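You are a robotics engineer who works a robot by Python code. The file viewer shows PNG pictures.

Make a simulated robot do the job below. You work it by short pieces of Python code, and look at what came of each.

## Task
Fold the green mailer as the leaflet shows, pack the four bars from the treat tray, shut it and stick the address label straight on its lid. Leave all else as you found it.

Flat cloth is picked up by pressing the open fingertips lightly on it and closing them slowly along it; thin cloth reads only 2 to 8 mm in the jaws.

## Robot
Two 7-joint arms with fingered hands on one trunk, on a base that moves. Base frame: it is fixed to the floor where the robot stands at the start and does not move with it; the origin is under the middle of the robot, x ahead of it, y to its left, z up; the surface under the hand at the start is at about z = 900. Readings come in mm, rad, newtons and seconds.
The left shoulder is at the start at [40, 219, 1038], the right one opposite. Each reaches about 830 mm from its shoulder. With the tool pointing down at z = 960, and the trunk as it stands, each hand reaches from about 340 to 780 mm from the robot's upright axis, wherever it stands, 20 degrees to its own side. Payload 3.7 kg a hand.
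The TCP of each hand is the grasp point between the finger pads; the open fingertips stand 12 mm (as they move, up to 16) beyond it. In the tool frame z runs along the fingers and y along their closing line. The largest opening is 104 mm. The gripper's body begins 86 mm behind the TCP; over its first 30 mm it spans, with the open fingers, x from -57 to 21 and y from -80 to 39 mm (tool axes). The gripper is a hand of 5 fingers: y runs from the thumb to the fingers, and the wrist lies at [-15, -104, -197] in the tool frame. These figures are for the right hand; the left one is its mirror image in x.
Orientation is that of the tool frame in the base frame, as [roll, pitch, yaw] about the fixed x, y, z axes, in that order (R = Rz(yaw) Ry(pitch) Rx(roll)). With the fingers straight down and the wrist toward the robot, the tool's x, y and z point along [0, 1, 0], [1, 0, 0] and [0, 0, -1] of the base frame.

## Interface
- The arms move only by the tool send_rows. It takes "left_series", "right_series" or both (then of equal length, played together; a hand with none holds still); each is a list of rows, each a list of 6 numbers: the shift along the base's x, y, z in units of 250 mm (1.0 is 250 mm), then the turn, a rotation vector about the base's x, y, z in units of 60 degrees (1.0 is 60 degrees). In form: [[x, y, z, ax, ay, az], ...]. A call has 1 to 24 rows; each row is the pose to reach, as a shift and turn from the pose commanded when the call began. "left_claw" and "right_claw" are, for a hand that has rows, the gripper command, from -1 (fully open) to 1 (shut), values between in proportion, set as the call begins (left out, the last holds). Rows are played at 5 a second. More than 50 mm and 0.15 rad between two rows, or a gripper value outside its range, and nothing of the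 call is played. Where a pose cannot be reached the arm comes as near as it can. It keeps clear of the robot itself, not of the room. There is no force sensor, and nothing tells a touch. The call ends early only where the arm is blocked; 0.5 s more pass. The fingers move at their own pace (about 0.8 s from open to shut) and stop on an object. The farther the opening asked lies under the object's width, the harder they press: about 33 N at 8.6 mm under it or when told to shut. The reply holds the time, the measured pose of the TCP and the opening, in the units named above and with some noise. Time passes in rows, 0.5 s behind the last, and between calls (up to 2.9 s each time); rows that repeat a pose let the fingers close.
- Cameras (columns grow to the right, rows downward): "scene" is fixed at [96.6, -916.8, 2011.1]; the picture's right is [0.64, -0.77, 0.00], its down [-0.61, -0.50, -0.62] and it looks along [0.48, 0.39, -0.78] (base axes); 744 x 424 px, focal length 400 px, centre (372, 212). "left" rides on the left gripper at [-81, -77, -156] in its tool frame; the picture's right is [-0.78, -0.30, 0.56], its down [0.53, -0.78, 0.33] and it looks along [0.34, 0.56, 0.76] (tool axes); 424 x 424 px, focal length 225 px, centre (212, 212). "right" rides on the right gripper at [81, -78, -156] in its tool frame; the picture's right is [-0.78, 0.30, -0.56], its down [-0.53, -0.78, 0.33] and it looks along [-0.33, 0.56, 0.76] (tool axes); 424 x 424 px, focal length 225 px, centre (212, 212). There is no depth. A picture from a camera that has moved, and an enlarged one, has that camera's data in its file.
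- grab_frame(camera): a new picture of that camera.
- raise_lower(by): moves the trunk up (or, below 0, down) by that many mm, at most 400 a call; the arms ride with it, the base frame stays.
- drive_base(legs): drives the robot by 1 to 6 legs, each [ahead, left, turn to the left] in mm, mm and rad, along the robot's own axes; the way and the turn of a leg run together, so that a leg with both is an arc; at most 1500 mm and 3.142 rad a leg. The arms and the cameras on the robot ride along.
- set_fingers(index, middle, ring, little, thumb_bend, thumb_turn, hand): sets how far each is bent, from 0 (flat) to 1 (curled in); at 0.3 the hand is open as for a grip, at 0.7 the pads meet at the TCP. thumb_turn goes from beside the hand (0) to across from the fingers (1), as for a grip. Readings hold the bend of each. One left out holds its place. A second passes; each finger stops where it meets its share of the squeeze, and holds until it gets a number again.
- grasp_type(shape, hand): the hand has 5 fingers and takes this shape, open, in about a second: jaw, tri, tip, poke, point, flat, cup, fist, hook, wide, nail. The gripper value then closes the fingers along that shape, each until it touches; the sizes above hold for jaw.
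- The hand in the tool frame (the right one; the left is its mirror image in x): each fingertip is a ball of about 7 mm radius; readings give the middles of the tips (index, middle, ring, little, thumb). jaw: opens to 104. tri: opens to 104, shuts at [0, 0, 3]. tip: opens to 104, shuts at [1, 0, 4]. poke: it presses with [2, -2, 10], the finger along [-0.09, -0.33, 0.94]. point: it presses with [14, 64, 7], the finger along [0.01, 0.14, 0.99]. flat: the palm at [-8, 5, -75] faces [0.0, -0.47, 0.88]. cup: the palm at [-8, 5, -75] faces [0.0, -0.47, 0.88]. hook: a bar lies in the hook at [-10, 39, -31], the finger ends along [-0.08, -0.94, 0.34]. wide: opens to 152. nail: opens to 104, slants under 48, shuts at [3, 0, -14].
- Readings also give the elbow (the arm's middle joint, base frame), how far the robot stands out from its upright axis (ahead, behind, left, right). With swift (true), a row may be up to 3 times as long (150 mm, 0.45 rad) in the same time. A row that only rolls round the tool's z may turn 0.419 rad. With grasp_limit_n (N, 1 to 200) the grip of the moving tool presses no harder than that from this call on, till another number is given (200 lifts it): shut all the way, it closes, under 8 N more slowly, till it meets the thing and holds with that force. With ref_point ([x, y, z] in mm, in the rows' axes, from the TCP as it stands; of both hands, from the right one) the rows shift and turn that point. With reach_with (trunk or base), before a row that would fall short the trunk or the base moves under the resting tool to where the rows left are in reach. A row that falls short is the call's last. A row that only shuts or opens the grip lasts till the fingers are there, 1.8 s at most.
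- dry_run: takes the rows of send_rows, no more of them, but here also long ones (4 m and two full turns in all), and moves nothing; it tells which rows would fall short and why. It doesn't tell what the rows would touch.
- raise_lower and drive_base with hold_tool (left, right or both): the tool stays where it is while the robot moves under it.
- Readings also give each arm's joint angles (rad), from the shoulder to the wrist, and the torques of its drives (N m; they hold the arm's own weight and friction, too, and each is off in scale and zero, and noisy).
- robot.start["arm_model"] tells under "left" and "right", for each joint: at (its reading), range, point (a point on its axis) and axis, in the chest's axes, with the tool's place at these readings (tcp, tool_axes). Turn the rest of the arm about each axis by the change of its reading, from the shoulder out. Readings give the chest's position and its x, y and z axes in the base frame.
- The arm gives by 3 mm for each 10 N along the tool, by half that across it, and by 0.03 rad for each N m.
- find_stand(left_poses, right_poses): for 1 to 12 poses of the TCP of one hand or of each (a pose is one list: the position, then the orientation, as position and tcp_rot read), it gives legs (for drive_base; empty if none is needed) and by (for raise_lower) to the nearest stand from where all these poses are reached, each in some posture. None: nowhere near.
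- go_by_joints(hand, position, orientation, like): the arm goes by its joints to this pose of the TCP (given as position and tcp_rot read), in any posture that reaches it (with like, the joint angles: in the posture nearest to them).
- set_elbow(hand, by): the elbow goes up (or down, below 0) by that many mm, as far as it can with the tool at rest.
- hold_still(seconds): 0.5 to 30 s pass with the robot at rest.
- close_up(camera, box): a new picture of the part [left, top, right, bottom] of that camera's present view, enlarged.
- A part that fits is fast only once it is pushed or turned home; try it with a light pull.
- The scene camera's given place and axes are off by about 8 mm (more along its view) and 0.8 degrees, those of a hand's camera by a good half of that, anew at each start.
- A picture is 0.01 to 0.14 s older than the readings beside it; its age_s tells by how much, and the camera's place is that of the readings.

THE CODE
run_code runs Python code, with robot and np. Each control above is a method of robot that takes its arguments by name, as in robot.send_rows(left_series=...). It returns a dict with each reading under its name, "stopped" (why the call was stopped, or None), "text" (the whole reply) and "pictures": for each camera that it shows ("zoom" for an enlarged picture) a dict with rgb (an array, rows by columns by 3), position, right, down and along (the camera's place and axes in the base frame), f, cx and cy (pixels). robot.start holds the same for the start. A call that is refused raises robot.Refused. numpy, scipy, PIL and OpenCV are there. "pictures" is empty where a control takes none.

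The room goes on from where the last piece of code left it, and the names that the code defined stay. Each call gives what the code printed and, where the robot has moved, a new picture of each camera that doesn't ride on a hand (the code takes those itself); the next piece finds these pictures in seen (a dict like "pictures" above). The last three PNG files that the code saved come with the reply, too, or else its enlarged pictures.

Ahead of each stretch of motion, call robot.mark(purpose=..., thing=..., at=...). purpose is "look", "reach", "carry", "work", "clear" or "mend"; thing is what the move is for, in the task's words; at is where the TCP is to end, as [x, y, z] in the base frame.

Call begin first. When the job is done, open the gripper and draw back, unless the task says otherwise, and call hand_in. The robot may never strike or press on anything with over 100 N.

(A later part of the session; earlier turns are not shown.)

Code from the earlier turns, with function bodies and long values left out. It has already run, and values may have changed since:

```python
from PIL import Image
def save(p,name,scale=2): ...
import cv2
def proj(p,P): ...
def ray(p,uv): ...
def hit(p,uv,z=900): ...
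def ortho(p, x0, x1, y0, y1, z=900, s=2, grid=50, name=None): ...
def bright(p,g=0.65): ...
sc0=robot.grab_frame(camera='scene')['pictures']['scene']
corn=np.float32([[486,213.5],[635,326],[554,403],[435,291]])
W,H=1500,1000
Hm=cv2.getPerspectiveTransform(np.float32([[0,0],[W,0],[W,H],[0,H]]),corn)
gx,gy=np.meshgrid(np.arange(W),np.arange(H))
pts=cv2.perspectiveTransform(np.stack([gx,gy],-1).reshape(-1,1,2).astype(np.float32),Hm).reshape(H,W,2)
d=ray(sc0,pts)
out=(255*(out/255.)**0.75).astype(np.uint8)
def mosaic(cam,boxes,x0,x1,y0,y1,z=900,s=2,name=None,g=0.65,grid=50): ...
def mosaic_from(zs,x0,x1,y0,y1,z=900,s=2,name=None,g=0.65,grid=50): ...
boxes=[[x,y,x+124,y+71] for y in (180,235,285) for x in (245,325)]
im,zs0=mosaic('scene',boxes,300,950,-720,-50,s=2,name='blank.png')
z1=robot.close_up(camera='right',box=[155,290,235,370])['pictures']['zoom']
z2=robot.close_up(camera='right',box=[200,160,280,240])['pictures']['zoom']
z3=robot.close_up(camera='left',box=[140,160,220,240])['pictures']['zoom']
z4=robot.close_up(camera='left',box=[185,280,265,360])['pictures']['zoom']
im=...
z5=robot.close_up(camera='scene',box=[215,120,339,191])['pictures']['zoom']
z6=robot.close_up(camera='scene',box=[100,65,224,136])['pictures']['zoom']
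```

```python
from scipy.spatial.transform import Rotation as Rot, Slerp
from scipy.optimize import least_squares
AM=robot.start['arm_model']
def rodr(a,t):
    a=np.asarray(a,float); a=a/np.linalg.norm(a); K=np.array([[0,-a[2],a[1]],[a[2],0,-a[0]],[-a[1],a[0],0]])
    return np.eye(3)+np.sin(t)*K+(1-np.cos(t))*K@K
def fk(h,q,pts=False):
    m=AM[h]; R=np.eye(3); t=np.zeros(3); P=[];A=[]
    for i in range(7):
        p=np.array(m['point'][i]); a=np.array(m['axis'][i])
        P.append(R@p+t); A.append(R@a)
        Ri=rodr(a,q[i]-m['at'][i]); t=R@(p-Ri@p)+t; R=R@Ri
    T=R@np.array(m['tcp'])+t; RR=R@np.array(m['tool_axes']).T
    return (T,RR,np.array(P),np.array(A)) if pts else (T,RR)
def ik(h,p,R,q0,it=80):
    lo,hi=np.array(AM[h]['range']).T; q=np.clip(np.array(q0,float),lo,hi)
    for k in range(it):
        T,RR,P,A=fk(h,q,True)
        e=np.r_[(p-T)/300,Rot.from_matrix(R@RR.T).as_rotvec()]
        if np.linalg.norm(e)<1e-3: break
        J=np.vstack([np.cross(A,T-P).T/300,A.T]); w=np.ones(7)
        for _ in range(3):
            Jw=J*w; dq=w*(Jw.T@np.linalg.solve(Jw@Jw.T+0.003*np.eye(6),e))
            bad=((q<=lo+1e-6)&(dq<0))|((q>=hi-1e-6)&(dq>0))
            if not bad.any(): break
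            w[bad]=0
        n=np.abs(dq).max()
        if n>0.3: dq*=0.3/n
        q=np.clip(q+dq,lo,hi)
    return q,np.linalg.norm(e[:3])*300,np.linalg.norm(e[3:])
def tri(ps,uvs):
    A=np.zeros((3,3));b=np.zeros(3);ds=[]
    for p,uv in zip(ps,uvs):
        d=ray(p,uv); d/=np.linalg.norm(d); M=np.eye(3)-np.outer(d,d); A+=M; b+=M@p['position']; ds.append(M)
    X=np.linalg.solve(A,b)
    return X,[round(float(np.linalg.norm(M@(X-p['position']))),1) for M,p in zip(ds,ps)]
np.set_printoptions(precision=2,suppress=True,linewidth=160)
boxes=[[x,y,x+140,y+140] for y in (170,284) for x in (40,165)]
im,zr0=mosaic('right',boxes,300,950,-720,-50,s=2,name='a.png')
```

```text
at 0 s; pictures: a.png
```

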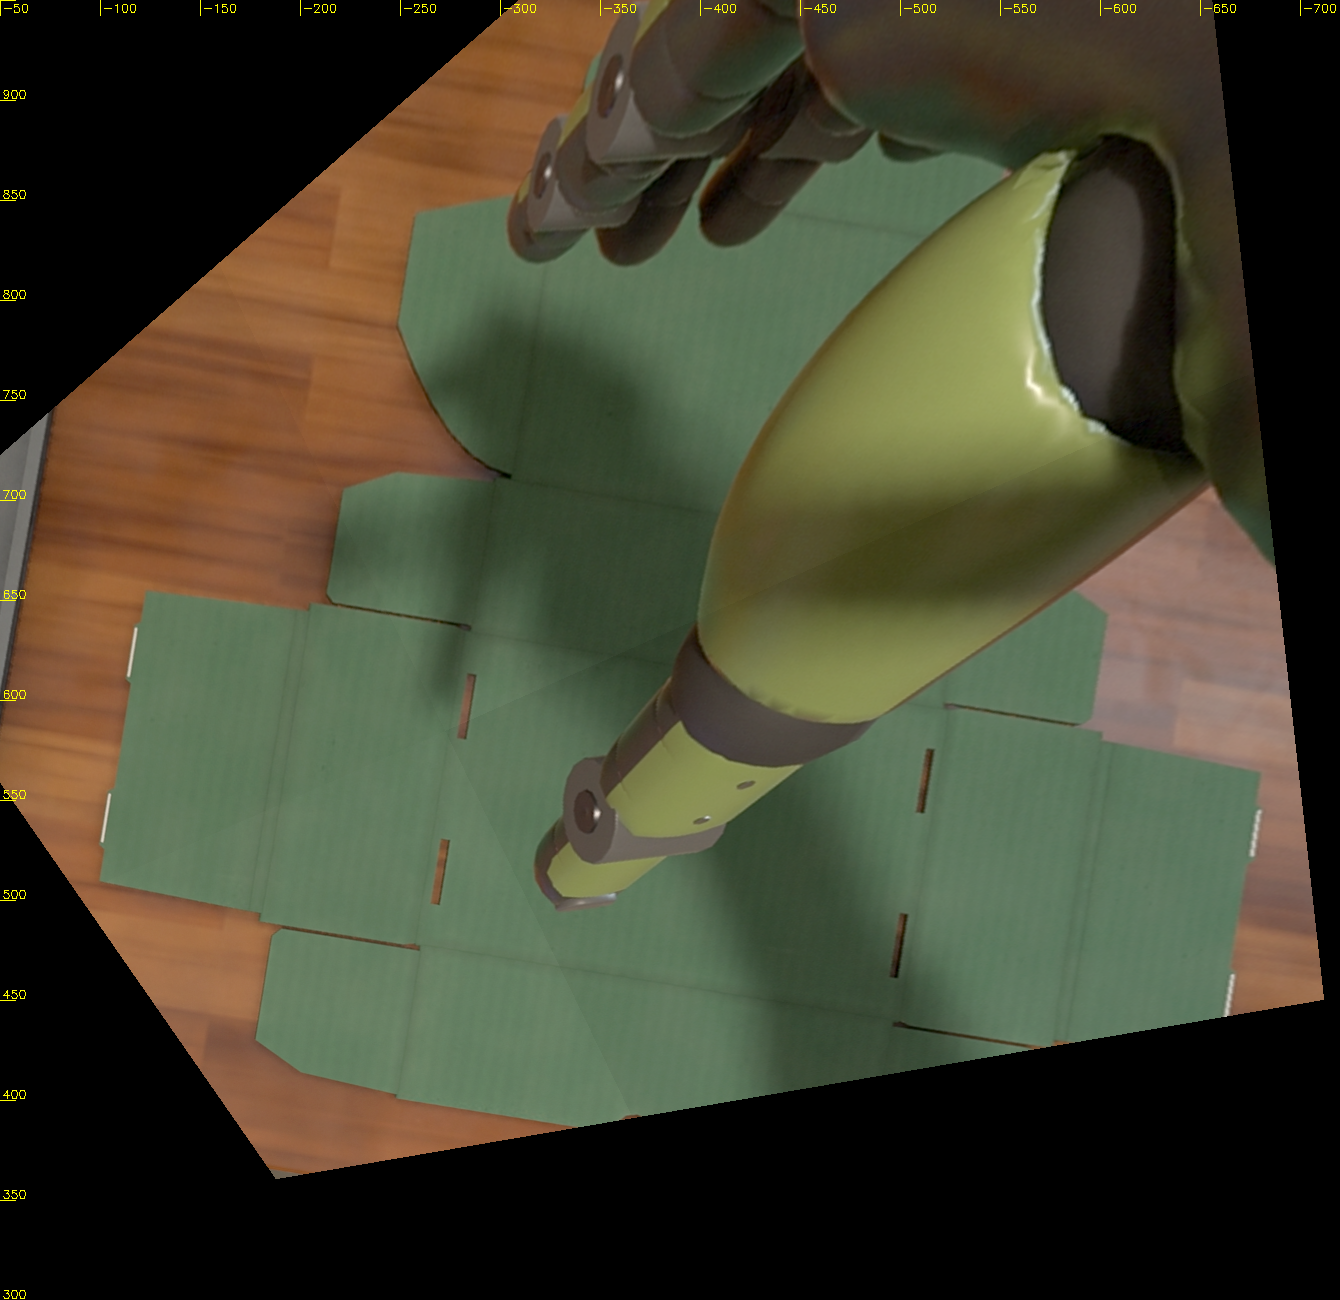

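```python
R0=np.array([[0,1,0],[1,0,0],[0,0,-1.]])
def Rz(d): return Rot.from_euler('z',d,degrees=True).as_matrix()
def Ry(d): return Rot.from_euler('y',d,degrees=True).as_matrix()
def Rx(d): return Rot.from_euler('x',d,degrees=True).as_matrix()
def ori(yaw,pitch=0,roll=0): return Rz(yaw)@Ry(-pitch)@Rx(roll)@R0
def rpy(r): return Rot.from_euler('xyz',r).as_matrix()
LOG=[]
def snap(cams=('scene','left','right')):
    out={}
    for c in cams:
        r=robot.grab_frame(camera=c); p=r['pictures'][c]; p['cam']=c; out[c]=p
    LOG.append(out); return out
s0=snap()
print(robot.grab_frame(camera='left').keys())
zl0=[robot.close_up(camera='left',box=b)['pictures']['zoom'] for b in ([270,0,424,154],[270,140,424,294],[170,130,324,284])]
zr0+= [robot.close_up(camera='right',box=b)['pictures']['zoom'] for b in ([0,60,154,214],[0,140,154,294])]
zs0+=[z5,z6]
q0={h:np.array(AM[h]['at']) for h in ('left','right')}
rng=np.random.default_rng(0)
tests=[('right','front start',(-140,-50,-15),ori(50,10),(6,106,-25)),
('right','front end',(-35,-40,55),ori(50,0),(6,106,-25)),
('right','back start',(150,-100,15),ori(80,12),(6,106,-25)),
('right','back mid',(95,-100,65),ori(95,0),(6,106,-25)),
('right','back end',(45,-100,62),ori(100,0),(6,106,-25)),
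('right','side start',(-55,-230,-15),ori(45,10),(6,106,-25)),
('right','side up',(0,-130,130),ori(90,0),(6,106,-25)),
('right','side pinch',(0,-118,25),ori(90,0),(0,0,0)),
('left','slide start',(200,40,10),ori(-45,0),(0,0,0)),
('left','hold',(0,40,10),ori(-20,0),(0,0,0)),
('left','hold90',(30,60,10),ori(-90,0),(0,0,0)),
]
for D in (480,):
  for up in (0,80,160):
    print('D',D,'up',up)
    for h,n,P,R,t in tests:
        p=np.array(P)+[D,0,900-1037-up]-R@np.array(t)
        q,e,er=ik(h,p,R,q0[h])
        lo,hi=np.array(AM[h]['range']).T
        print('  ',n,round(e,1),round(er,2),q,'elbow',fk(h,q,True)[2][3].round()+[0,0,137+up])
```

```text
dict_keys(['stopped', 'text', 'taken', 'pictures'])
D 480 up 0
   front start 38.8 0.09 [ 1.63  1.32 -1.74  2.51 -1.85  0.73 -2.75] elbow [ 135. -522.  140.]
   front end 0.0 0.0 [ 1.86  1.03 -1.56  2.24 -1.53  1.08 -2.74] elbow [ 210. -482.  189.]
   back start 10.7 0.06 [ 1.78  0.37 -2.57  0.54 -2.86 -1.35 -1.68] elbow [ 335. -324.  183.]
   back mid 122.1 0.64 [ 2.31  0.62 -2.57  1.95 -1.85  0.14 -3.  ] elbow [ 244. -395.  304.]
   back end 116.8 0.88 [ 1.4   0.9  -1.    1.89 -1.47  1.41 -3.  ] elbow [ 247. -458.  112.]
   side start 0.0 0.0 [-0.3   2.53 -0.51  2.23 -2.02 -0.53 -2.55] elbow [ 130. -410.  375.]
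   side up 149.4 0.39 [ 1.27  0.59 -0.37  1.95 -1.39  2.01 -3.  ] elbow [ 299. -390.   77.]
   side pinch 57.5 0.7 [ 0.99  0.68 -0.51  1.92 -1.64  1.66 -3.  ] elbow [ 259. -410.   12.]
   slide start 0.1 0.0 [ 1.49  0.09 -0.91  0.66  1.19 -1.28 -0.34] elbow [355. 231. 126.]
   hold 0.0 0.0 [ 1.29  0.44 -1.    1.94  0.93 -1.7   0.87] elbow [323. 340.  67.]
   hold90 0.0 0.0 [ 1.27  0.39 -0.8   1.39  1.57 -1.64 -0.67] elbow [328. 326.  62.]
D 480 up 80
   front start 23.9 0.05 [ 1.33  1.3  -1.88  2.51 -2.52  0.58 -2.45] elbow [ 137. -520.  188.]
   front end 0.0 0.0 [ 1.71  1.05 -1.7   2.29 -1.79  0.93 -2.68] elbow [ 212. -485.  240.]
   back start 3.8 0.03 [ 1.68  0.39 -2.57  0.62 -2.86 -1.21 -1.79] elbow [ 336. -329.  233.]
   back mid 107.2 0.58 [ 2.14  0.62 -2.57  1.87 -1.98  0.08 -3.  ] elbow [ 270. -396.  345.]
   back end 112.2 0.56 [ 2.16  0.64 -2.57  1.98 -2.03  0.12 -3.  ] elbow [ 264. -401.  348.]
   side start 0.0 0.0 [-0.51  2.25 -0.38  2.18 -1.88 -0.36 -2.88] elbow [ 147. -472.  377.]
   side up 161.2 0.42 [ 1.12  0.58 -0.39  2.07 -1.5   2.01 -3.  ] elbow [ 289. -388.  119.]
   side pinch 52.0 0.25 [ 2.09  0.47 -2.57  1.58 -2.86 -0.64 -1.85] elbow [ 296. -353.  347.]
   slide start 0.2 0.0 [ 1.35  0.11 -0.94  0.71  1.17 -1.16 -0.35] elbow [350. 238. 160.]
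   hold 0.1 0.0 [ 1.12  0.48 -1.07  1.97  0.76 -1.57  0.87] elbow [303. 350. 100.]
   hold90 0.1 0.0 [ 1.12  0.42 -0.85  1.41  1.51 -1.51 -0.75] elbow [310. 334. 102.]
D 480 up 160
   front start 0.1 0.0 [ 0.55  1.23 -1.36  2.45 -2.86  0.64 -2.45] elbow [ 107. -512.  194.]
   front end 0.0 0.0 [ 1.55  1.03 -1.83  2.26 -2.08  0.79 -2.6 ] elbow [ 219. -481.  289.]
   back start 0.2 0.0 [ 1.47  0.33 -2.54  0.44 -2.85 -1.21 -1.86] elbow [ 339. -311.  253.]
   back mid 17.1 0.22 [ 1.43  0.22 -2.57  0.03 -2.86 -1.65 -1.89] elbow [ 344. -279.  236.]
   back end 95.2 0.51 [ 1.96  0.64 -2.57  1.86 -2.18  0.03 -3.  ] elbow [ 285. -402.  381.]
   side start 14.7 0.05 [ 1.83  1.47 -2.57  2.09 -2.14  0.12 -3.  ] elbow [  83. -534.  292.]
   side up 100.3 0.45 [ 2.21  0.79 -2.57  2.13 -1.93  0.29 -3.  ] elbow [ 233. -437.  423.]
   side pinch 54.0 0.28 [ 2.04  0.52 -2.57  1.97 -1.87  0.07 -3.  ] elbow [ 297. -367.  409.]
   slide start 0.1 0.0 [ 1.24  0.08 -0.96  0.62  1.17 -1.02 -0.44] elbow [342. 229. 207.]
   hold 0.0 0.0 [ 0.95  0.5  -1.13  1.92  0.6  -1.42  0.86] elbow [278. 353. 139.]
   hold90 0.0 0.0 [ 1.    0.42 -0.91  1.37  1.46 -1.39 -0.86] elbow [293. 335. 149.]
at 0 s; pictures: 039_zoom.png, 040_zoom.png, 041_zoom.png
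```

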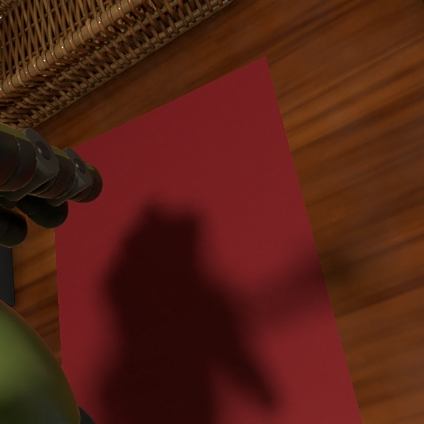

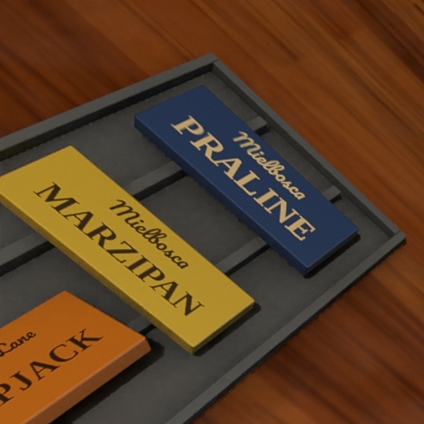

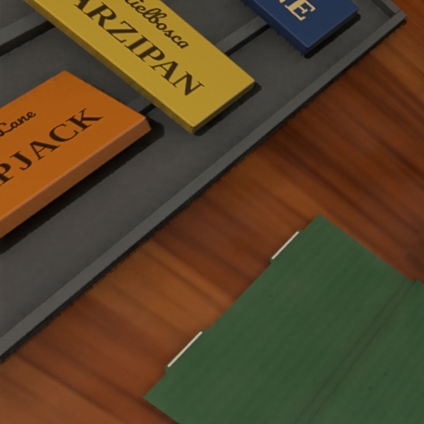

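```python
qn={'left':np.array([1.2,0.6,-1.0,1.5,1.2,-1.4,0.0]),'right':np.array([1.2,0.6,-1.0,1.5,1.2,-1.4,0.0])}
for D in (480,):
  for up in (40,120,190):
    print('D',D,'up',up)
    for h,n,P,R,t in tests:
        p=np.array(P)+[D,0,900-1037-up]-R@np.array(t)
        q,e,er=ik(h,p,R,qn[h])
        print('  ',n,round(e,1),round(er,2),q,'elbow',fk(h,q,True)[2][3].round()+[0,0,137+up])
```

```text
D 480 up 40
   front start 34.3 0.08 [ 0.64  1.27 -0.9   2.51  1.08 -0.84  0.31] elbow [ 113. -518.   98.]
   front end 0.0 0.0 [ 1.11  0.9  -0.83  2.28  1.35 -1.43  0.36] elbow [ 230. -460.   97.]
   back start 0.1 0.0 [ 1.26  0.47 -0.81  0.72  1.74 -1.49 -1.27] elbow [ 318. -351.  103.]
   back mid 0.1 0.0 [ 1.46  0.43 -0.91  0.71  1.68 -1.77 -1.32] elbow [ 333. -337.  159.]
   back end 0.0 0.0 [ 1.37  0.55 -0.89  1.01  1.75 -1.79 -1.23] elbow [ 314. -371.  136.]
   side start 0.0 0.0 [ 0.55  1.76 -0.89  2.22  1.94 -0.45 -0.57] elbow [  26. -534.  221.]
   side up 0.0 0.0 [ 1.37  0.78 -0.79  1.39  1.86 -1.8  -0.87] elbow [ 271. -433.  144.]
   side pinch 0.0 0.0 [ 1.22  0.63 -0.88  1.57  1.7  -1.55 -0.7 ] elbow [ 292. -394.   98.]
   slide start 0.2 0.0 [ 1.43  0.12 -0.97  0.7   1.22 -1.21 -0.33] elbow [353. 239. 145.]
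   hold 0.2 0.0 [ 1.22  0.47 -1.06  1.96  0.86 -1.62  0.89] elbow [314. 348.  88.]
   hold90 0.0 0.0 [ 1.25  0.45 -0.94  1.41  1.62 -1.5  -0.71] elbow [319. 343.  97.]
D 480 up 120
   front start 7.5 0.01 [ 0.36  1.23 -1.01  2.51  0.55 -0.72  0.48] elbow [  91. -513.  148.]
   front end 0.0 0.0 [ 0.91  0.95 -0.93  2.29  1.15 -1.25  0.31] elbow [ 202. -468.  146.]
   back start 0.1 0.0 [ 1.17  0.42 -0.83  0.59  1.75 -1.41 -1.44] elbow [ 316. -336.  155.]
   back mid 0.2 0.0 [ 1.32  0.45 -0.93  0.74  1.67 -1.66 -1.4 ] elbow [ 325. -342.  197.]
   back end 0.0 0.0 [ 1.23  0.56 -0.92  1.03  1.72 -1.67 -1.32] elbow [ 303. -376.  178.]
   side start 0.0 0.0 [ 0.38  1.62 -0.94  2.12  1.81 -0.3  -0.63] elbow [  49. -537.  262.]
   side up 0.0 0.0 [ 1.19  0.83 -0.82  1.47  1.82 -1.65 -0.96] elbow [ 251. -445.  188.]
   side pinch 0.0 0.0 [ 1.08  0.65 -0.94  1.58  1.64 -1.42 -0.8 ] elbow [ 274. -399.  144.]
   slide start 0.0 0.0 [ 1.3   0.11 -0.99  0.68  1.2  -1.08 -0.38] elbow [347. 237. 185.]
   hold 0.2 0.0 [ 1.05  0.5  -1.12  1.95  0.69 -1.48  0.88] elbow [292. 354. 123.]
   hold90 0.0 0.0 [ 1.12  0.47 -0.99  1.4   1.56 -1.38 -0.8 ] elbow [304. 346. 141.]
D 480 up 190
   front start 0.0 0.0 [ 0.19  1.14 -1.03  2.37  0.33 -0.62  0.48] elbow [  76. -501.  185.]
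   front end 0.1 0.0 [ 0.75  0.95 -1.01  2.23  0.97 -1.1   0.27] elbow [ 182. -468.  191.]
   back start 1.1 0.0 [ 1.21  0.25 -0.83  0.13  1.76 -1.38 -1.76] elbow [ 334. -283.  230.]
   back mid 0.0 0.0 [ 1.23  0.42 -0.95  0.66  1.66 -1.56 -1.51] elbow [ 322. -333.  240.]
   back end 0.1 0.0 [ 1.13  0.54 -0.95  0.97  1.69 -1.57 -1.43] elbow [ 297. -370.  220.]
   side start 0.2 0.0 [ 0.3   1.47 -1.    1.98  1.79 -0.23 -0.75] elbow [  63. -534.  284.]
   side up 0.0 0.0 [ 1.06  0.85 -0.85  1.47  1.77 -1.53 -1.05] elbow [ 237. -448.  232.]
   side pinch 0.1 0.0 [ 0.97  0.65 -0.99  1.53  1.58 -1.3  -0.9 ] elbow [ 262. -397.  188.]
   slide start 0.1 0.0 [ 1.22  0.06 -0.99  0.54  1.21 -0.95 -0.49] elbow [340. 221. 230.]
   hold 0.3 0.0 [ 0.91  0.5  -1.17  1.89  0.55 -1.35  0.87] elbow [270. 354. 157.]
   hold90 0.1 0.0 [ 1.02  0.45 -1.04  1.33  1.52 -1.27 -0.91] elbow [293. 342. 183.]
at 0 s; pictures: none, as the robot has not moved
```

```python
ST={'r':robot.start}
def show(r,hs=('left','right')):
    ST['r']=r
    print('t',r['time_s'],'stopped:',r['stopped'])
    for h in hs:
        print(' ',h,r[h+'_position'],r[h+'_tcp_rot'],'w',r[h+'_grip_width'],'q',r[h+'_joint angles'])
robot.mark(purpose='reach',thing='green mailer',at=[420,-10,1295])
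r=robot.drive_base(legs=[[-107,-292,-0.156]]); show(r)
r=robot.raise_lower(by=150); show(r); print(r['text'])
s1=snap(); save(bright(s1['left']),'l.png'); save(bright(s1['right']),'r.png')
```

```text
t 2.5 stopped: None
  left [417.7, -59.4, 1146.0] [-3.139, -0.002, 1.416] w 103.8 q [1.775, 0.754, -0.745, 1.459, 1.159, -2.012, 0.478]
  right [389.0, -565.8, 1184.0] [-3.139, -0.002, 1.415] w 103.6 q [2.276, 0.536, -1.58, 1.145, -1.534, 1.611, -2.532]
t 5.0 stopped: None
  left [419.3, -59.4, 1294.1] [-3.139, 0.0, 1.416] w 103.8 q [1.772, 0.756, -0.742, 1.463, 1.159, -2.016, 0.478]
  right [390.0, -564.1, 1332.9] [-3.138, 0.0, 1.415] w 103.6 q [2.276, 0.541, -1.578, 1.154, -1.534, 1.613, -2.529]
time_s: 5.0
left_position: [419.3, -59.4, 1294.1]
left_tcp_rot: [-3.139, 0.0, 1.416]
left_grip_width: 103.8
left_shape: jaw
left_bend: [0.3, 0.3, 0.3, 0.3, 0.3, 0.97]
left_fingertips: [[-5.3, 58.3, 2.7], [11.4, 58.8, 3.3], [27.8, 59.9, 0.3], [42.5, 56.5, -18.4], [0.1, -59.0, 1.6]]
left_joint angles: [1.772, 0.756, -0.742, 1.463, 1.159, -2.016, 0.478]
left_joint torques: [13.67, -1.35, 4.16, 0.71, -0.18, 0.56, 0.12]
left_elbow: [204.8, 96.5, 1250.0]
right_position: [390.0, -564.1, 1332.9]
right_tcp_rot: [-3.138, 0.0, 1.415]
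right_grip_width: 103.6
right_shape: jaw
right_bend: [0.3, 0.3, 0.3, 0.3, 0.3, 0.97]
right_fingertips: [[5.8, 57.6, 2.5], [-11.0, 58.9, 4.5], [-27.8, 58.9, 0.2], [-42.7, 57.2, -18.4], [0.2, -58.9, 1.3]]
right_joint angles: [2.276, 0.541, -1.578, 1.154, -1.534, 1.613, -2.529]
right_joint torques: [15.08, -2.32, 5.31, -1.86, -0.4, -0.49, 0.03]
right_elbow: [66.3, -683.1, 1369.3]
trunk travel left (down, up): [-425.0, 46.0]
robot x, y, heading: [-127.2, -281.4, -0.157]
stands out: [632.0, 326.0, 505.0, 430.0]
chest position: [-124.5, -283.7, 1186.1]
chest axes: [[0.9881, -0.154, -0.0027], [0.154, 0.9881, -0.0004], [0.0028, 0.0, 1.0]]
at 5 s; pictures: scene, l.png, r.png
```

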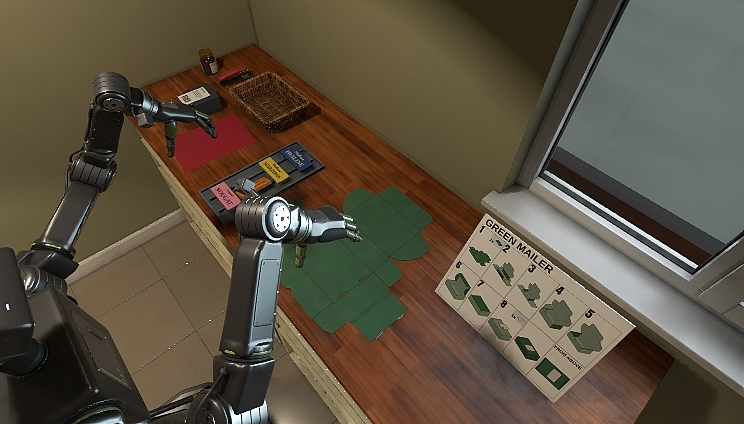

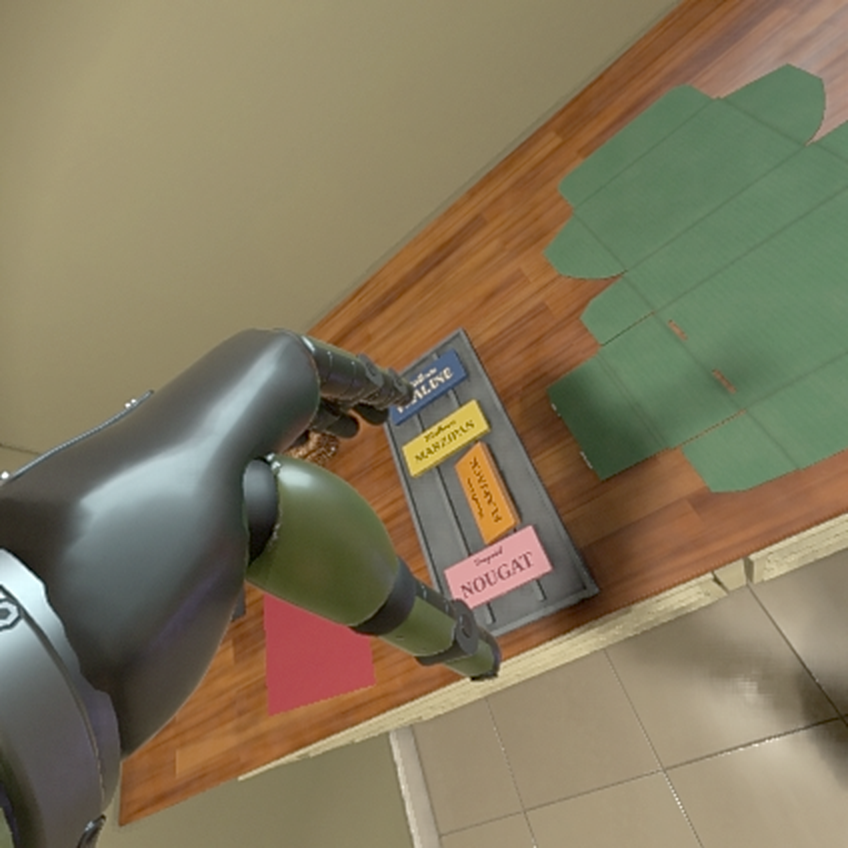

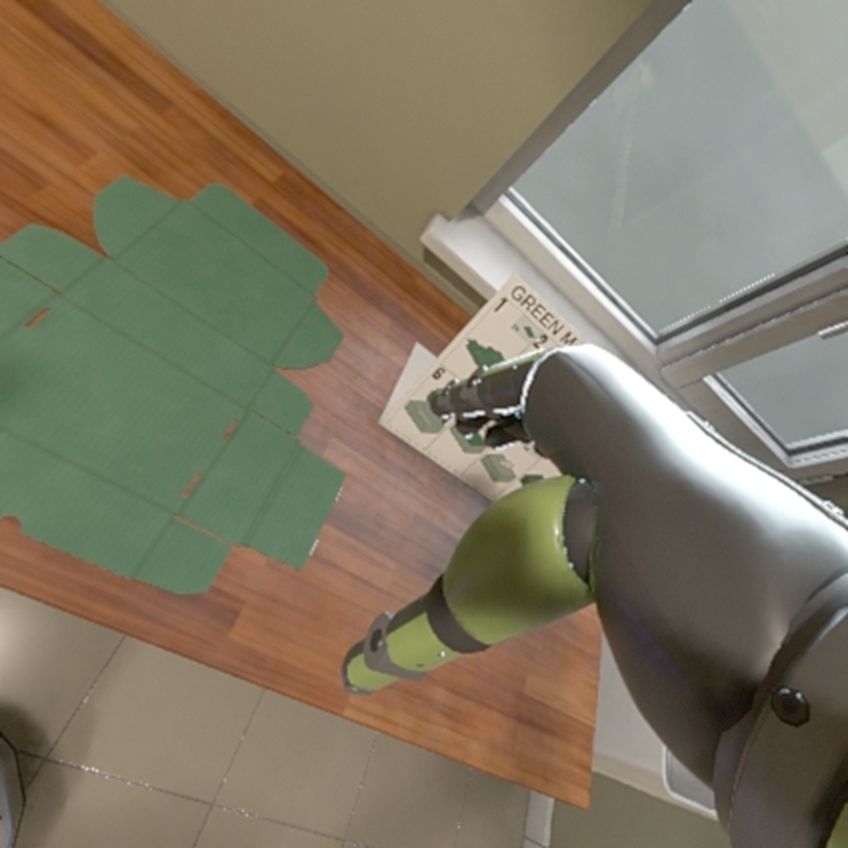

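```python
def zooms(cam,boxes):
    out=[]
    for b in boxes:
        p=robot.close_up(camera=cam,box=b)['pictures']['zoom']; p['cam']=cam; out.append(p)
    return out
zl1=zooms('left',[[260,20,424,184],[260,130,424,294],[170,150,334,314]])
zr1=zooms('right',[[0,60,180,240],[0,160,180,340],[120,200,300,380]])
for p in zs0: p['cam']='scene'
for p in zr0: p['cam']='right'
for p in zl0: p['cam']='left'
zs1=zooms('scene',[[160,110,284,181],[230,110,354,181],[190,165,314,236],[330,300,454,371],[390,170,514,241]])
print({k:v for k,v in zr1[0].items() if k!='rgb'})
print({k:v for k,v in s1['right'].items() if k!='rgb'})
print(robot.grab_frame(camera='left')['text'])
a=mosaic_from(zl1,300,950,-720,250,s=1,name='a.png')
b=mosaic_from(zr1,300,950,-720,250,s=1,name='b.png')
```

```text
{'position': array([ 325.9, -471.9, 1489.4]), 'right': array([ 0.17, -0.81,  0.56]), 'down': array([-0.85, -0.41, -0.33]), 'along': array([ 0.5 , -0.42, -0.76]), 'f': 530.3, 'cx': 499.4, 'cy': 358.0, 'age_s': 0.124, 'cam': 'right'}
{'position': array([ 325.9, -471.9, 1489.4]), 'right': array([ 0.17, -0.81,  0.56]), 'down': array([-0.85, -0.41, -0.33]), 'along': array([ 0.5 , -0.42, -0.76]), 'f': 225.1, 'cx': 212.0, 'cy': 212.0, 'age_s': 0.124, 'cam': 'right'}
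taken
at 5 s; pictures: a.png, b.png
```

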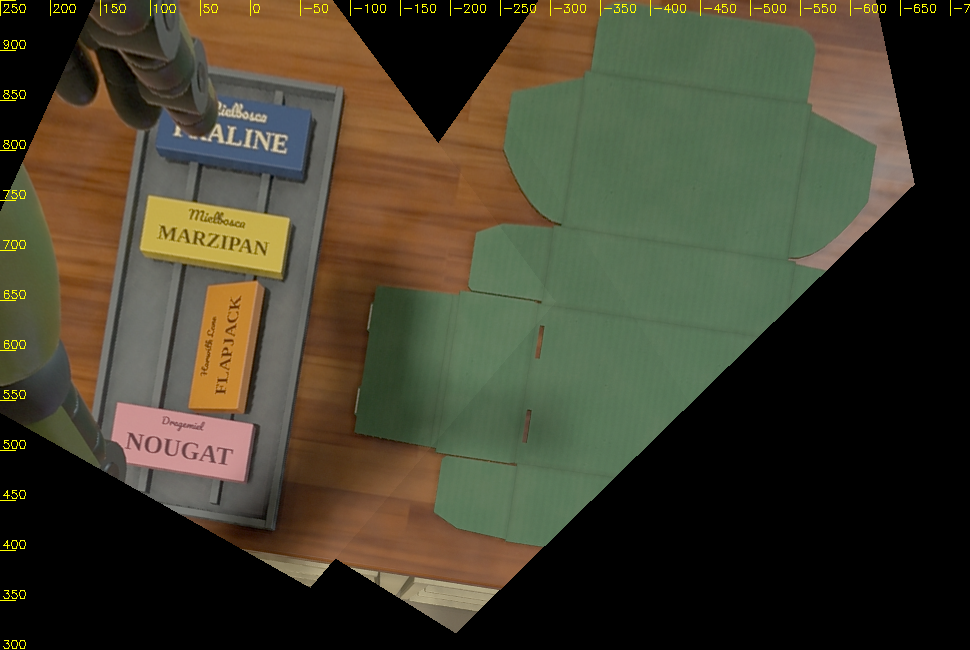

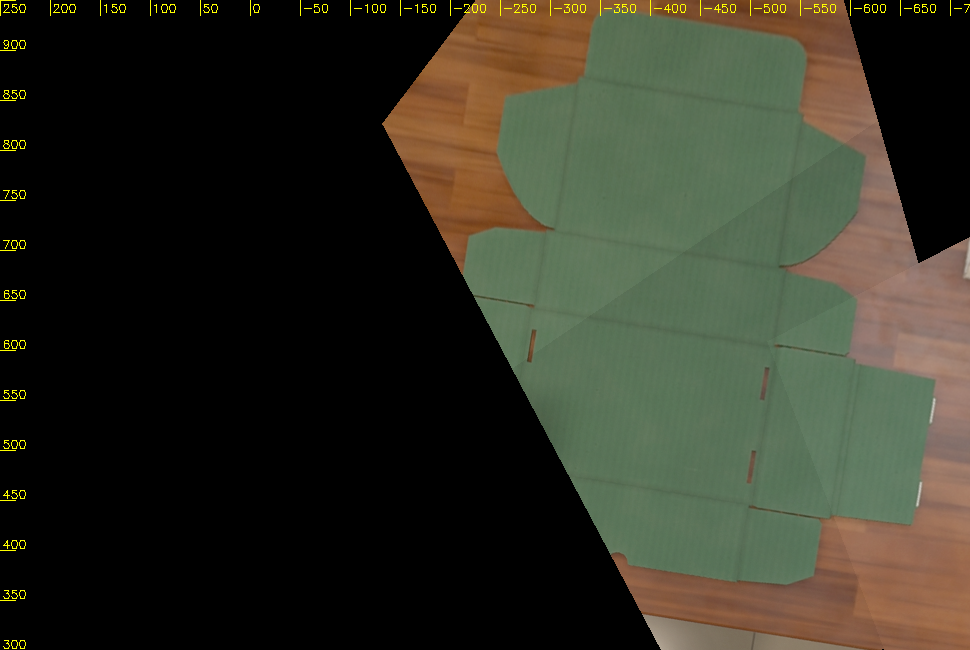

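```python
TO=np.array([357.,-364.,900.]); TH=-8.7
def T2W(P): return TO+np.asarray(P,float)@Rz(TH).T
def W2T(P): return (np.asarray(P,float)-TO)@Rz(TH)
def oriW(yaw,pitch=0,roll=0): return Rz(TH)@ori(yaw,pitch,roll)
CMD={}
def sync(r,hs=('left','right')):
    for h in hs: CMD[h]=(np.array(r[h+'_position'],float),rpy(r[h+'_tcp_rot']))
sync(ST['r'])
def chest_ik(h,p,R,qq=None):
    r=ST['r']; C=np.array(r['chest axes']).T; c=np.array(r['chest position'])
    return ik(h,C.T@(p-c),C.T@R,qq if qq is not None else r[h+'_joint angles'])
print(np.array(ST['r']['chest axes']))
p=T2W((-120,-280,230)); R=oriW(45,0)
C=np.array(ST['r']['chest axes'])
for M in (C,C.T):
    T,RR=fk('right',ST['r']['right_joint angles']); print(M@T+ST['r']['chest position'])
q,e,er=chest_ik('right',p,R,qn['right']); print(q,e,er)
robot.mark(purpose='reach',thing='green mailer',at=p.round().tolist())
try:
    r=robot.go_by_joints(hand='right',position=p.tolist(),orientation=Rot.from_matrix(R).as_euler('xyz').tolist(),like=q.tolist()); show(r)
    CMD['right']=(p,R); print(p)
except robot.Refused as e: print('refused',e)
```

```text
[[ 0.99 -0.15 -0.  ]
 [ 0.15  0.99 -0.  ]
 [ 0.    0.    1.  ]]
[ 448.75 -395.75 1335.93]
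[ 388.28 -564.95 1332.99]
[ 1.15  1.36 -0.56  2.1   1.83 -1.47 -0.02] 0.01046025486167641 3.240360504876004e-05
t 10.7 stopped: None
  left [417.8, -61.0, 1294.9] [-3.139, -0.002, 1.416] w 103.8 q [1.778, 0.75, -0.744, 1.452, 1.157, -2.016, 0.475]
  right [196.4, -622.6, 1128.9] [3.141, 0.001, 2.203] w 103.7 q [1.14, 1.36, -0.553, 2.105, 1.826, -1.475, -0.014]
[ 196.03 -622.63 1130.  ]
at 11 s; pictures: scene
```

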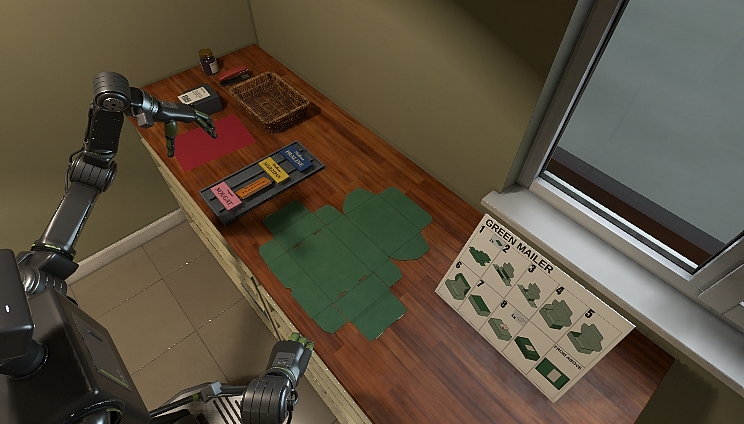

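```python
def plan(h,wps,step=40,astep=0.13):
    """wps: list of (p,R); returns dense list"""
    out=[]; p0,Ra=CMD[h]
    for p,R in wps:
        a=Rot.from_matrix(R@Ra.T).as_rotvec()
        n=max(1,int(np.ceil(max(np.linalg.norm(p-p0)/step,np.linalg.norm(a)/astep)-1e-9)))
        for i in range(1,n+1): out.append((p0+(p-p0)*i/n,Rot.from_rotvec(a*i/n).as_matrix()@Ra))
        p0,Ra=p,R
    return out
def rows_of(h,ps):
    p0,Ra=CMD[h]
    return [np.r_[(p-p0)/250,Rot.from_matrix(R@Ra.T).as_rotvec()/np.radians(60)].tolist() for p,R in ps]
def play(L=None,R=None,quiet=False,**kw):
    seq={h:list(s) for h,s in (('left',L),('right',R)) if s}
    n=max(len(s) for s in seq.values())
    for h in seq: seq[h]+= [seq[h][-1]]*(n-len(seq[h]))
    nch=int(np.ceil(n/24)); sz=int(np.ceil(n/nch))
    for i in range(0,n,sz):
        a={h+'_series':rows_of(h,s[i:i+sz]) for h,s in seq.items()}
        r=robot.send_rows(**a,**(kw if i==0 else {k:v for k,v in kw.items() if 'claw' not in k})); ST['r']=r
        if r['stopped']:
            print('STOPPED',r['stopped']); sync(r,list(seq)); print(r['text']); break
        for h,s in seq.items(): CMD[h]=s[i:i+sz][-1]
    if not quiet:
        for h in seq: rep(h)
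    return r
def rep(h):
    r=ST['r']; p=np.array(r[h+'_position']); R=rpy(r[h+'_tcp_rot'])
    print(h,'t',r['time_s'],'T',W2T(p).round(1),'err',((p-CMD[h][0])@Rz(TH)).round(1),'rot',(Rot.from_matrix(R@CMD[h][1].T).as_rotvec()@Rz(TH)*57.3).round(1),'w',r[h+'_grip_width'],'tq',r[h+'_joint torques'])
def tips(h,r=None):
    r=r or ST['r']; return W2T(np.array(r[h+'_fingertips'])@rpy(r[h+'_tcp_rot']).T+r[h+'_position'])
def dry(L=None,R=None):
    a={}
    n=max(len(s) for s in (L,R) if s)
    for h,s in (('left',L),('right',R)):
        if s:
            s=list(s)+[s[-1]]*(n-len(s))
            idx=np.unique(np.linspace(0,n-1,min(24,n)).round().astype(int))
            a[h+'_series']=rows_of(h,[s[i] for i in idx])
    print(robot.dry_run(**a)['text'])
def pose(P,yaw,pitch=0,roll=0,t=(0,0,0)):
    R=oriW(yaw,pitch,roll); return (T2W(P)-R@np.array(t,float),R)
s2=snap(('right',)); zr2=zooms('right',[[0,0,200,200],[0,150,200,350],[150,0,350,200]])
save(bright(s2['right']),'r.png')
robot.mark(purpose='reach',thing='green mailer',at=T2W((30,30,150)).round().tolist())
r=robot.grasp_type(shape='flat',hand='right'); 
r=robot.grasp_type(shape='flat',hand='left'); ST['r']=r
for h in ('left','right'): print(r[h+'_bend'],r[h+'_fingertips'])
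L=plan('left',[pose((30,40,130),-20,0)])
dry(L=L)
r=play(L=L)
s3=snap(('left',)); zl3=zooms('left',[[224,0,424,200],[224,150,424,350],[100,0,300,200]])
save(bright(s3['left']),'l.png')
```

```text
[0.02, 0.03, 0.02, 0.03, 0.33, 0.13] [[-11.6, 93.2, -19.8], [11.3, 102.0, -15.7], [32.0, 94.3, -20.7], [54.4, 73.7, -32.4], [-48.9, 51.4, -44.1]]
[0.02, 0.0, 0.0, 0.01, 0.32, 0.0] [[11.9, 93.6, -20.1], [-9.7, 105.7, -20.0], [-32.5, 97.7, -24.2], [-53.3, 74.0, -33.6], [41.2, 57.3, -47.2]]
every row is in reach
left fingertips at the last pose, as now bent (base frame): [[465.0, -385.0, 1052.0], [485.0, -369.0, 1047.0], [489.0, -347.0, 1053.0], [481.0, -318.0, 1065.0], [411.0, -397.0, 1076.0]]
left t 15.6 T [ 27.   37.8 132.1] err [-3.  -2.2  2.1] rot [-0.1 -0.2  0.1] w 0.0 tq [15.39, 1.09, 6.6, 1.44, -0.52, 0.41, 0.14]
at 16 s; pictures: scene, r.png, l.png
```

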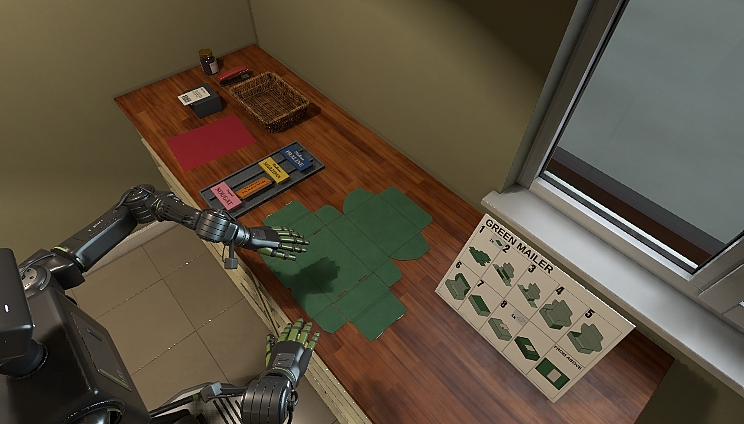

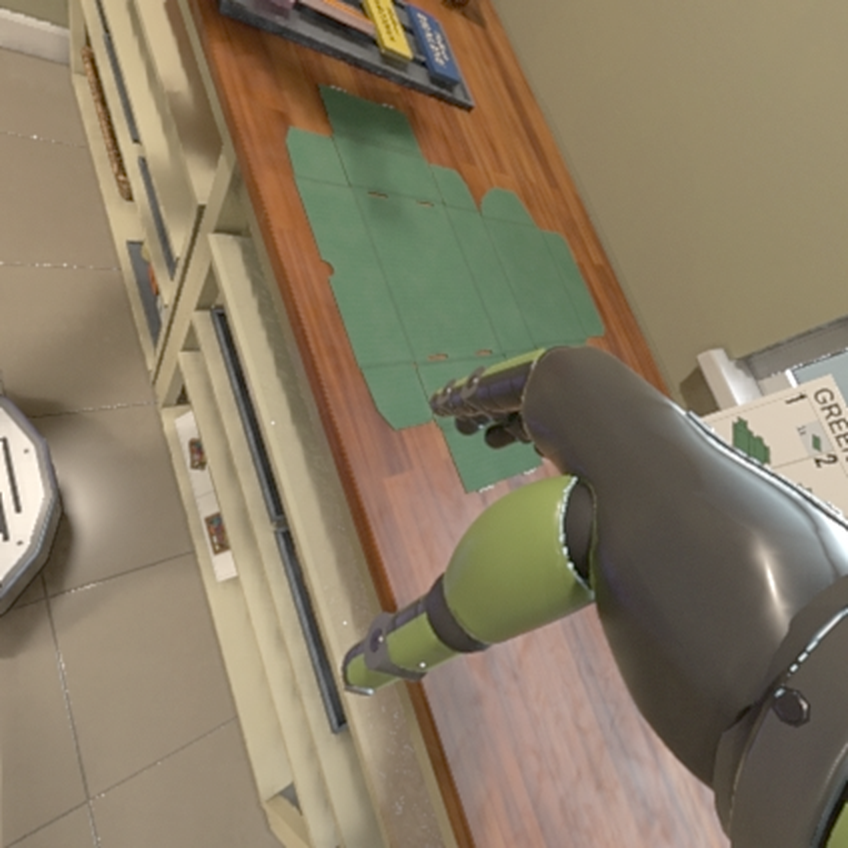

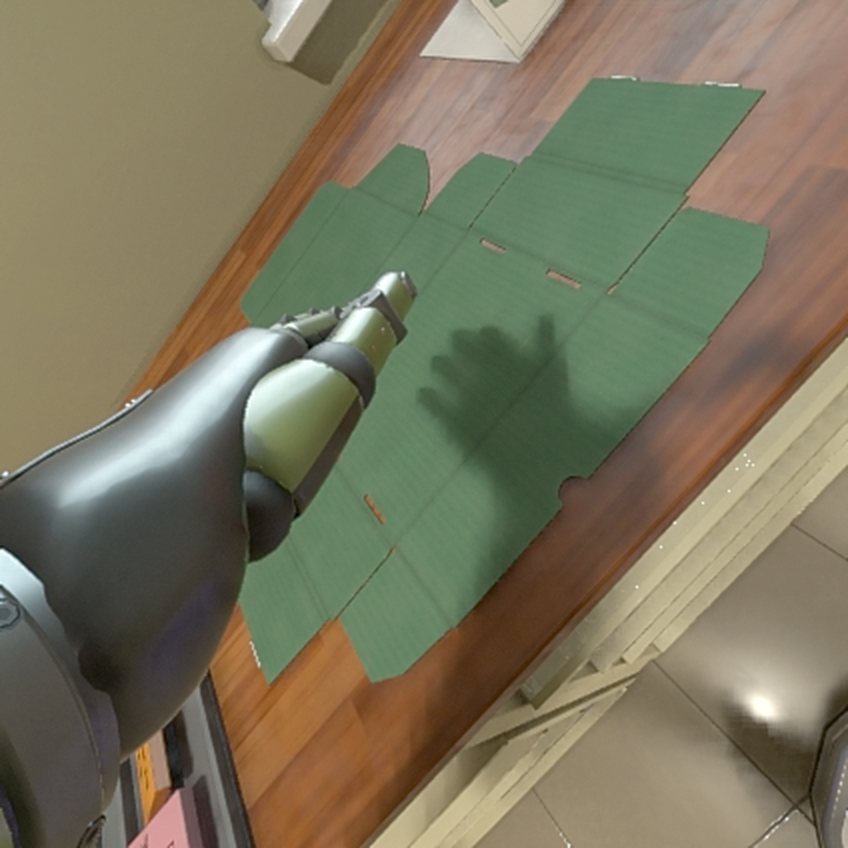

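```python
def green(im):
    f=im.astype(np.float32)+6; g=(f[...,1]-f[...,0])/(f[...,1]+f[...,0]); return np.clip((g+0.02)/0.12,-1,1)
X0,X1,Y0,Y1=280,1000,-760,-20
def mos(zs): return mosaic_from(zs,X0,X1,Y0,Y1,z=901,s=2,g=1,grid=0)
zs2=zooms('scene',[[x,y,x+124,y+71] for y in (180,235,285) for x in (245,325)])
ref=mos(zs0[:6]); gref=green(ref)
kp_px=[(392,233),(374,342),(536,203),(985,272),(1110,348),(1094,458),(945,568),(484,495),(317,508),(372,491),(1094,630),(1048,598),(118,610),(72,901),(1250,789),(1206,1077),(229,1058),(274,1091),(1008,1180),(954,1197),(613,1140),(443,724),(416,890),(908,797),(882,962),(240,940),(1030,1065),(1084,745),(295,622),(580,75),(975,130)]
KP=np.array([[950-v/2,-50-u/2] for u,v in kp_px])
views={'l1':zl1,'r0':zr0[:4],'r1':zr1,'r2':[s2['right']]+zr2,'l3':[s3['left']]+zl3}
OBS=[]
for k,P in enumerate(KP): OBS.append(('scene',zs0[0],k,ray(zs0[0],proj(zs0[0],np.r_[P,901]))))
for n,zs in views.items():
    m=mos(zs); gm=green(m); valid=(m.sum(-1)>0)
    res=[]
    for k,P in enumerate(KP):
        r_=int(round((X1-P[0])*2)); c_=int(round((Y1-P[1])*2)); w=36; S=70
        t=gref[r_-w:r_+w,c_-w:c_+w]; big=gm[r_-w-S:r_+w+S,c_-w-S:c_+w+S]
        if big.shape!=(2*(w+S),)*2: continue
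        cc=cv2.matchTemplate(big,t,cv2.TM_CCOEFF_NORMED); _,mx,_,loc=cv2.minMaxLoc(cc)
        dr,dc=loc[1]-S,loc[0]-S
        if not valid[r_+dr-w:r_+dr+w,c_+dc-w:c_+dc+w].all() or mx<0.75: continue
        res.append((k,-dr/2,-dc/2,mx))
    a=np.array(res); med=np.median(a[:,1:3],0); a=a[np.linalg.norm(a[:,1:3]-med,axis=1)<14]
    print(n,len(a),med)
    for k,dx,dy,mx in a:
        k=int(k); OBS.append((zs[0]['cam'],zs[0],k,ray(zs[0],proj(zs[0],np.r_[KP[k]+[dx,dy],901]))))
def axes(p): return np.array([p['right'],p['down'],p['along']]).T
CAL={c:np.zeros(6) for c in ('scene','left','right')}
def cor(p,c=None):
    if p.get('cor'): return p
    c=CAL[p['cam']] if c is None else c
    A=axes(p); A2=A@Rot.from_rotvec(c[3:]/57.3).as_matrix(); q=dict(p)
    q['position']=p['position']+A@c[:3]; q['right'],q['down'],q['along']=A2.T; q['cor']=True; return q
EXTRA=[]  # (cam,p,uv,P) known points
def ba(zprior=(901,5)):
    cams=['scene','left','right']
    def f(x):
        out=[]; z=x[18]; K=x[19:].reshape(-1,2)
        for c,p,k,d in OBS:
            cc=x[6*cams.index(c):6*cams.index(c)+6]; A=axes(p)
            d2=A@Rot.from_rotvec(cc[3:]/57.3).as_matrix()@np.linalg.solve(A,d); o=p['position']+A@cc[:3]
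            out+=list((o+d2*(z-o[2])/d2[2])[:2]-K[k])
        for c,p,uv,P in EXTRA:
            q=cor(p,x[6*cams.index(c):6*cams.index(c)+6]); d=ray(q,uv); d/=np.linalg.norm(d); v=P-q['position']; out+=list(v-d*(v@d))
        pr=np.r_[x[:6]/[8,8,12,.8,.8,.8],x[6:12]/[4,4,5,.5,.5,.5],x[12:18]/[4,4,5,.5,.5,.5],(z-zprior[0])/zprior[1]]
        return np.r_[out,pr*1.5]
    s=least_squares(f,np.r_[CAL['scene'],CAL['left'],CAL['right'],901,KP.ravel()],loss='soft_l1',f_scale=1.5)
    for i,c in enumerate(cams): CAL[c]=s.x[6*i:6*i+6]
    print(CAL,'z',s.x[18],'rms',np.sqrt(np.mean(s.fun[:-19]**2)))
    return s.x[19:].reshape(-1,2),s
K,s=ba()
print(W2T(np.c_[K,np.full(len(K),901)])[:,:2].round(1).tolist())
```

```text
l1 19 [ 21.5 -17. ]
r0 15 [  9.  -11.5]
r1 21 [ 16. -10.]
r2 25 [ 16.5 -13. ]
l3 21 [ 21.5 -17. ]
{'scene': array([ 4.49, -2.36,  4.52,  0.02,  0.43, -0.74]), 'left': array([ 5.04,  1.47,  0.14, -0.46, -0.1 ,  0.13]), 'right': array([ 1.31, -0.99, -0.1 ,  0.05, -0.01, -0.81])} z 903.2560561170075 rms 0.9155655438307005
[[464.3, 179.3], [409.2, 179.3], [490.9, 111.6], [493.4, -113.3], [466.0, -181.1], [410.4, -182.2], [343.8, -118.1], [342.8, 113.6], [323.0, 193.6], [335.6, 168.6], [325.2, -195.9], [336.9, -171.6], [256.5, 282.0], [110.2, 281.2], [258.9, -285.2], [113.2, -286.6], [45.3, 192.1], [32.7, 167.5], [46.5, -197.6], [33.9, -172.9], [35.1, -1.5], [226.3, 115.1], [142.8, 114.9], [227.6, -118.1], [144.1, -118.9], [104.4, 196.4], [105.1, -199.6], [267.3, -200.3], [264.9, 195.2], [557.9, 100.3], [563.0, -97.8]]
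at 16 s; pictures: 078_zoom.png, 079_zoom.png, 080_zoom.png
```

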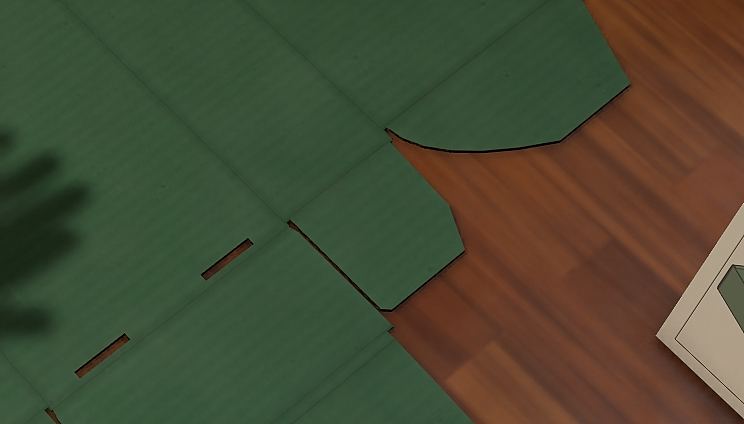

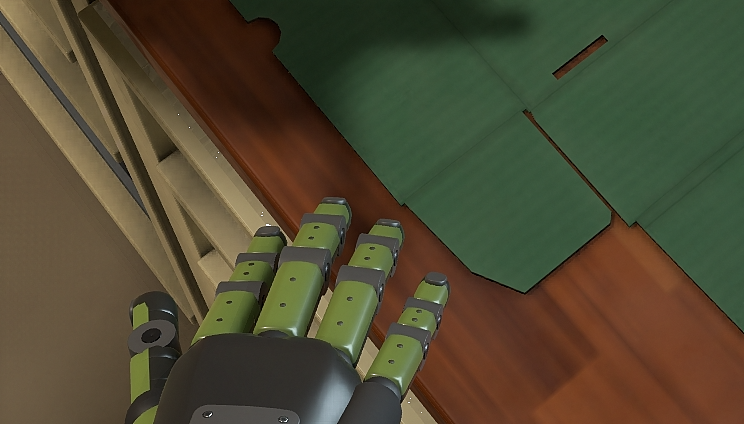

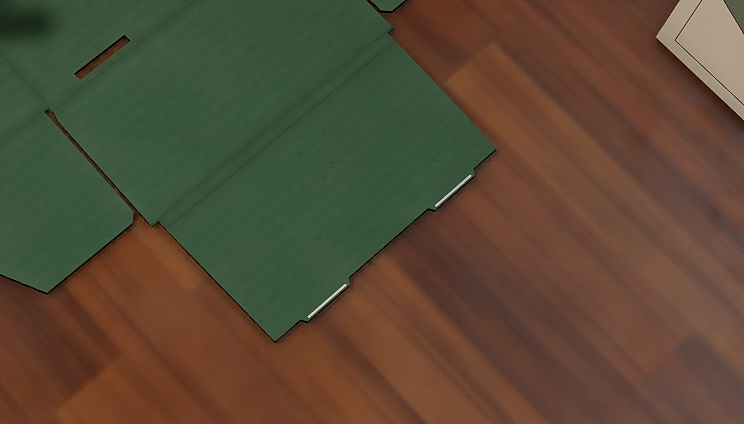

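```python
def toT(p):
    p=cor(p); q=dict(p); q['position']=W2T(p['position'])
    for k in ('right','down','along'): q[k]=p[k]@Rz(TH)
    return q
def zoomT(cam,P,w):
    "zoom centred on T point, w px wide in the plain view"
    p=robot.grab_frame(camera=cam)['pictures'][cam]; p['cam']=cam
    u,v=proj(toT(p),P); H_,W_=p['rgb'].shape[:2]; h=w*H_/W_
    u=np.clip(u,w/2,W_-w/2); v=np.clip(v,h/2,H_-h/2)
    return toT(zooms(cam,[[float(u-w/2),float(v-h/2),float(u+w/2),float(v+h/2)]])[0])
def draw(p,name,pts=None,lines=None,scale=2,g=0.65,rad=7):
    im=cv2.resize(bright(p,g)['rgb'],None,fx=scale,fy=scale,interpolation=cv2.INTER_CUBIC)
    if lines is not None:
        for l in lines:
            l=np.array(l,float)
            if (((l-p['position'])@p['along'])<10).any(): continue
            uv=proj(p,l)*scale; cv2.polylines(im,[(uv*16).astype(np.int32)],False,(255,60,255),1,cv2.LINE_AA,4)
    if pts is not None:
        for P in pts:
            u,v=proj(p,P)*scale; d=(np.array(P)-p['position'])@p['along']
            if d>10: cv2.circle(im,(int(u),int(v)),max(1,int(rad*p['f']*scale/d)),(255,255,0),1,cv2.LINE_AA)
    if name: Image.fromarray(im).save(name)
    return im
mosaic_from([toT(p) for p in zs0[:6]],-40,590,-310,310,z=2.5,s=2,name='a.png')
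z=zoomT('scene',tips('left')[1]+[-50,20,30],124); draw(z,'b.png',pts=tips('left'))
z=zoomT('scene',tips('right')[1]+[-30,-30,30],124); draw(z,'c.png',pts=tips('right'))
for h in ('left','right'): print(ST['r'][h+'_bend'],ST['r'][h+'_fingertips'])
```

```text
[0.01, 0.0, 0.01, 0.0, 0.7, 0.0] [[-10.3, 93.1, -21.4], [10.2, 105.9, -19.8], [32.0, 97.5, -23.9], [54.5, 74.8, -35.3], [-41.0, 57.0, -46.8]]
[0.02, 0.0, 0.0, 0.0, 0.7, 0.0] [[10.6, 92.9, -19.5], [-9.7, 105.7, -20.0], [-32.5, 97.7, -24.2], [-55.1, 74.0, -34.3], [40.8, 55.2, -47.9]]
at 16 s; pictures: a.png, b.png, c.png
```

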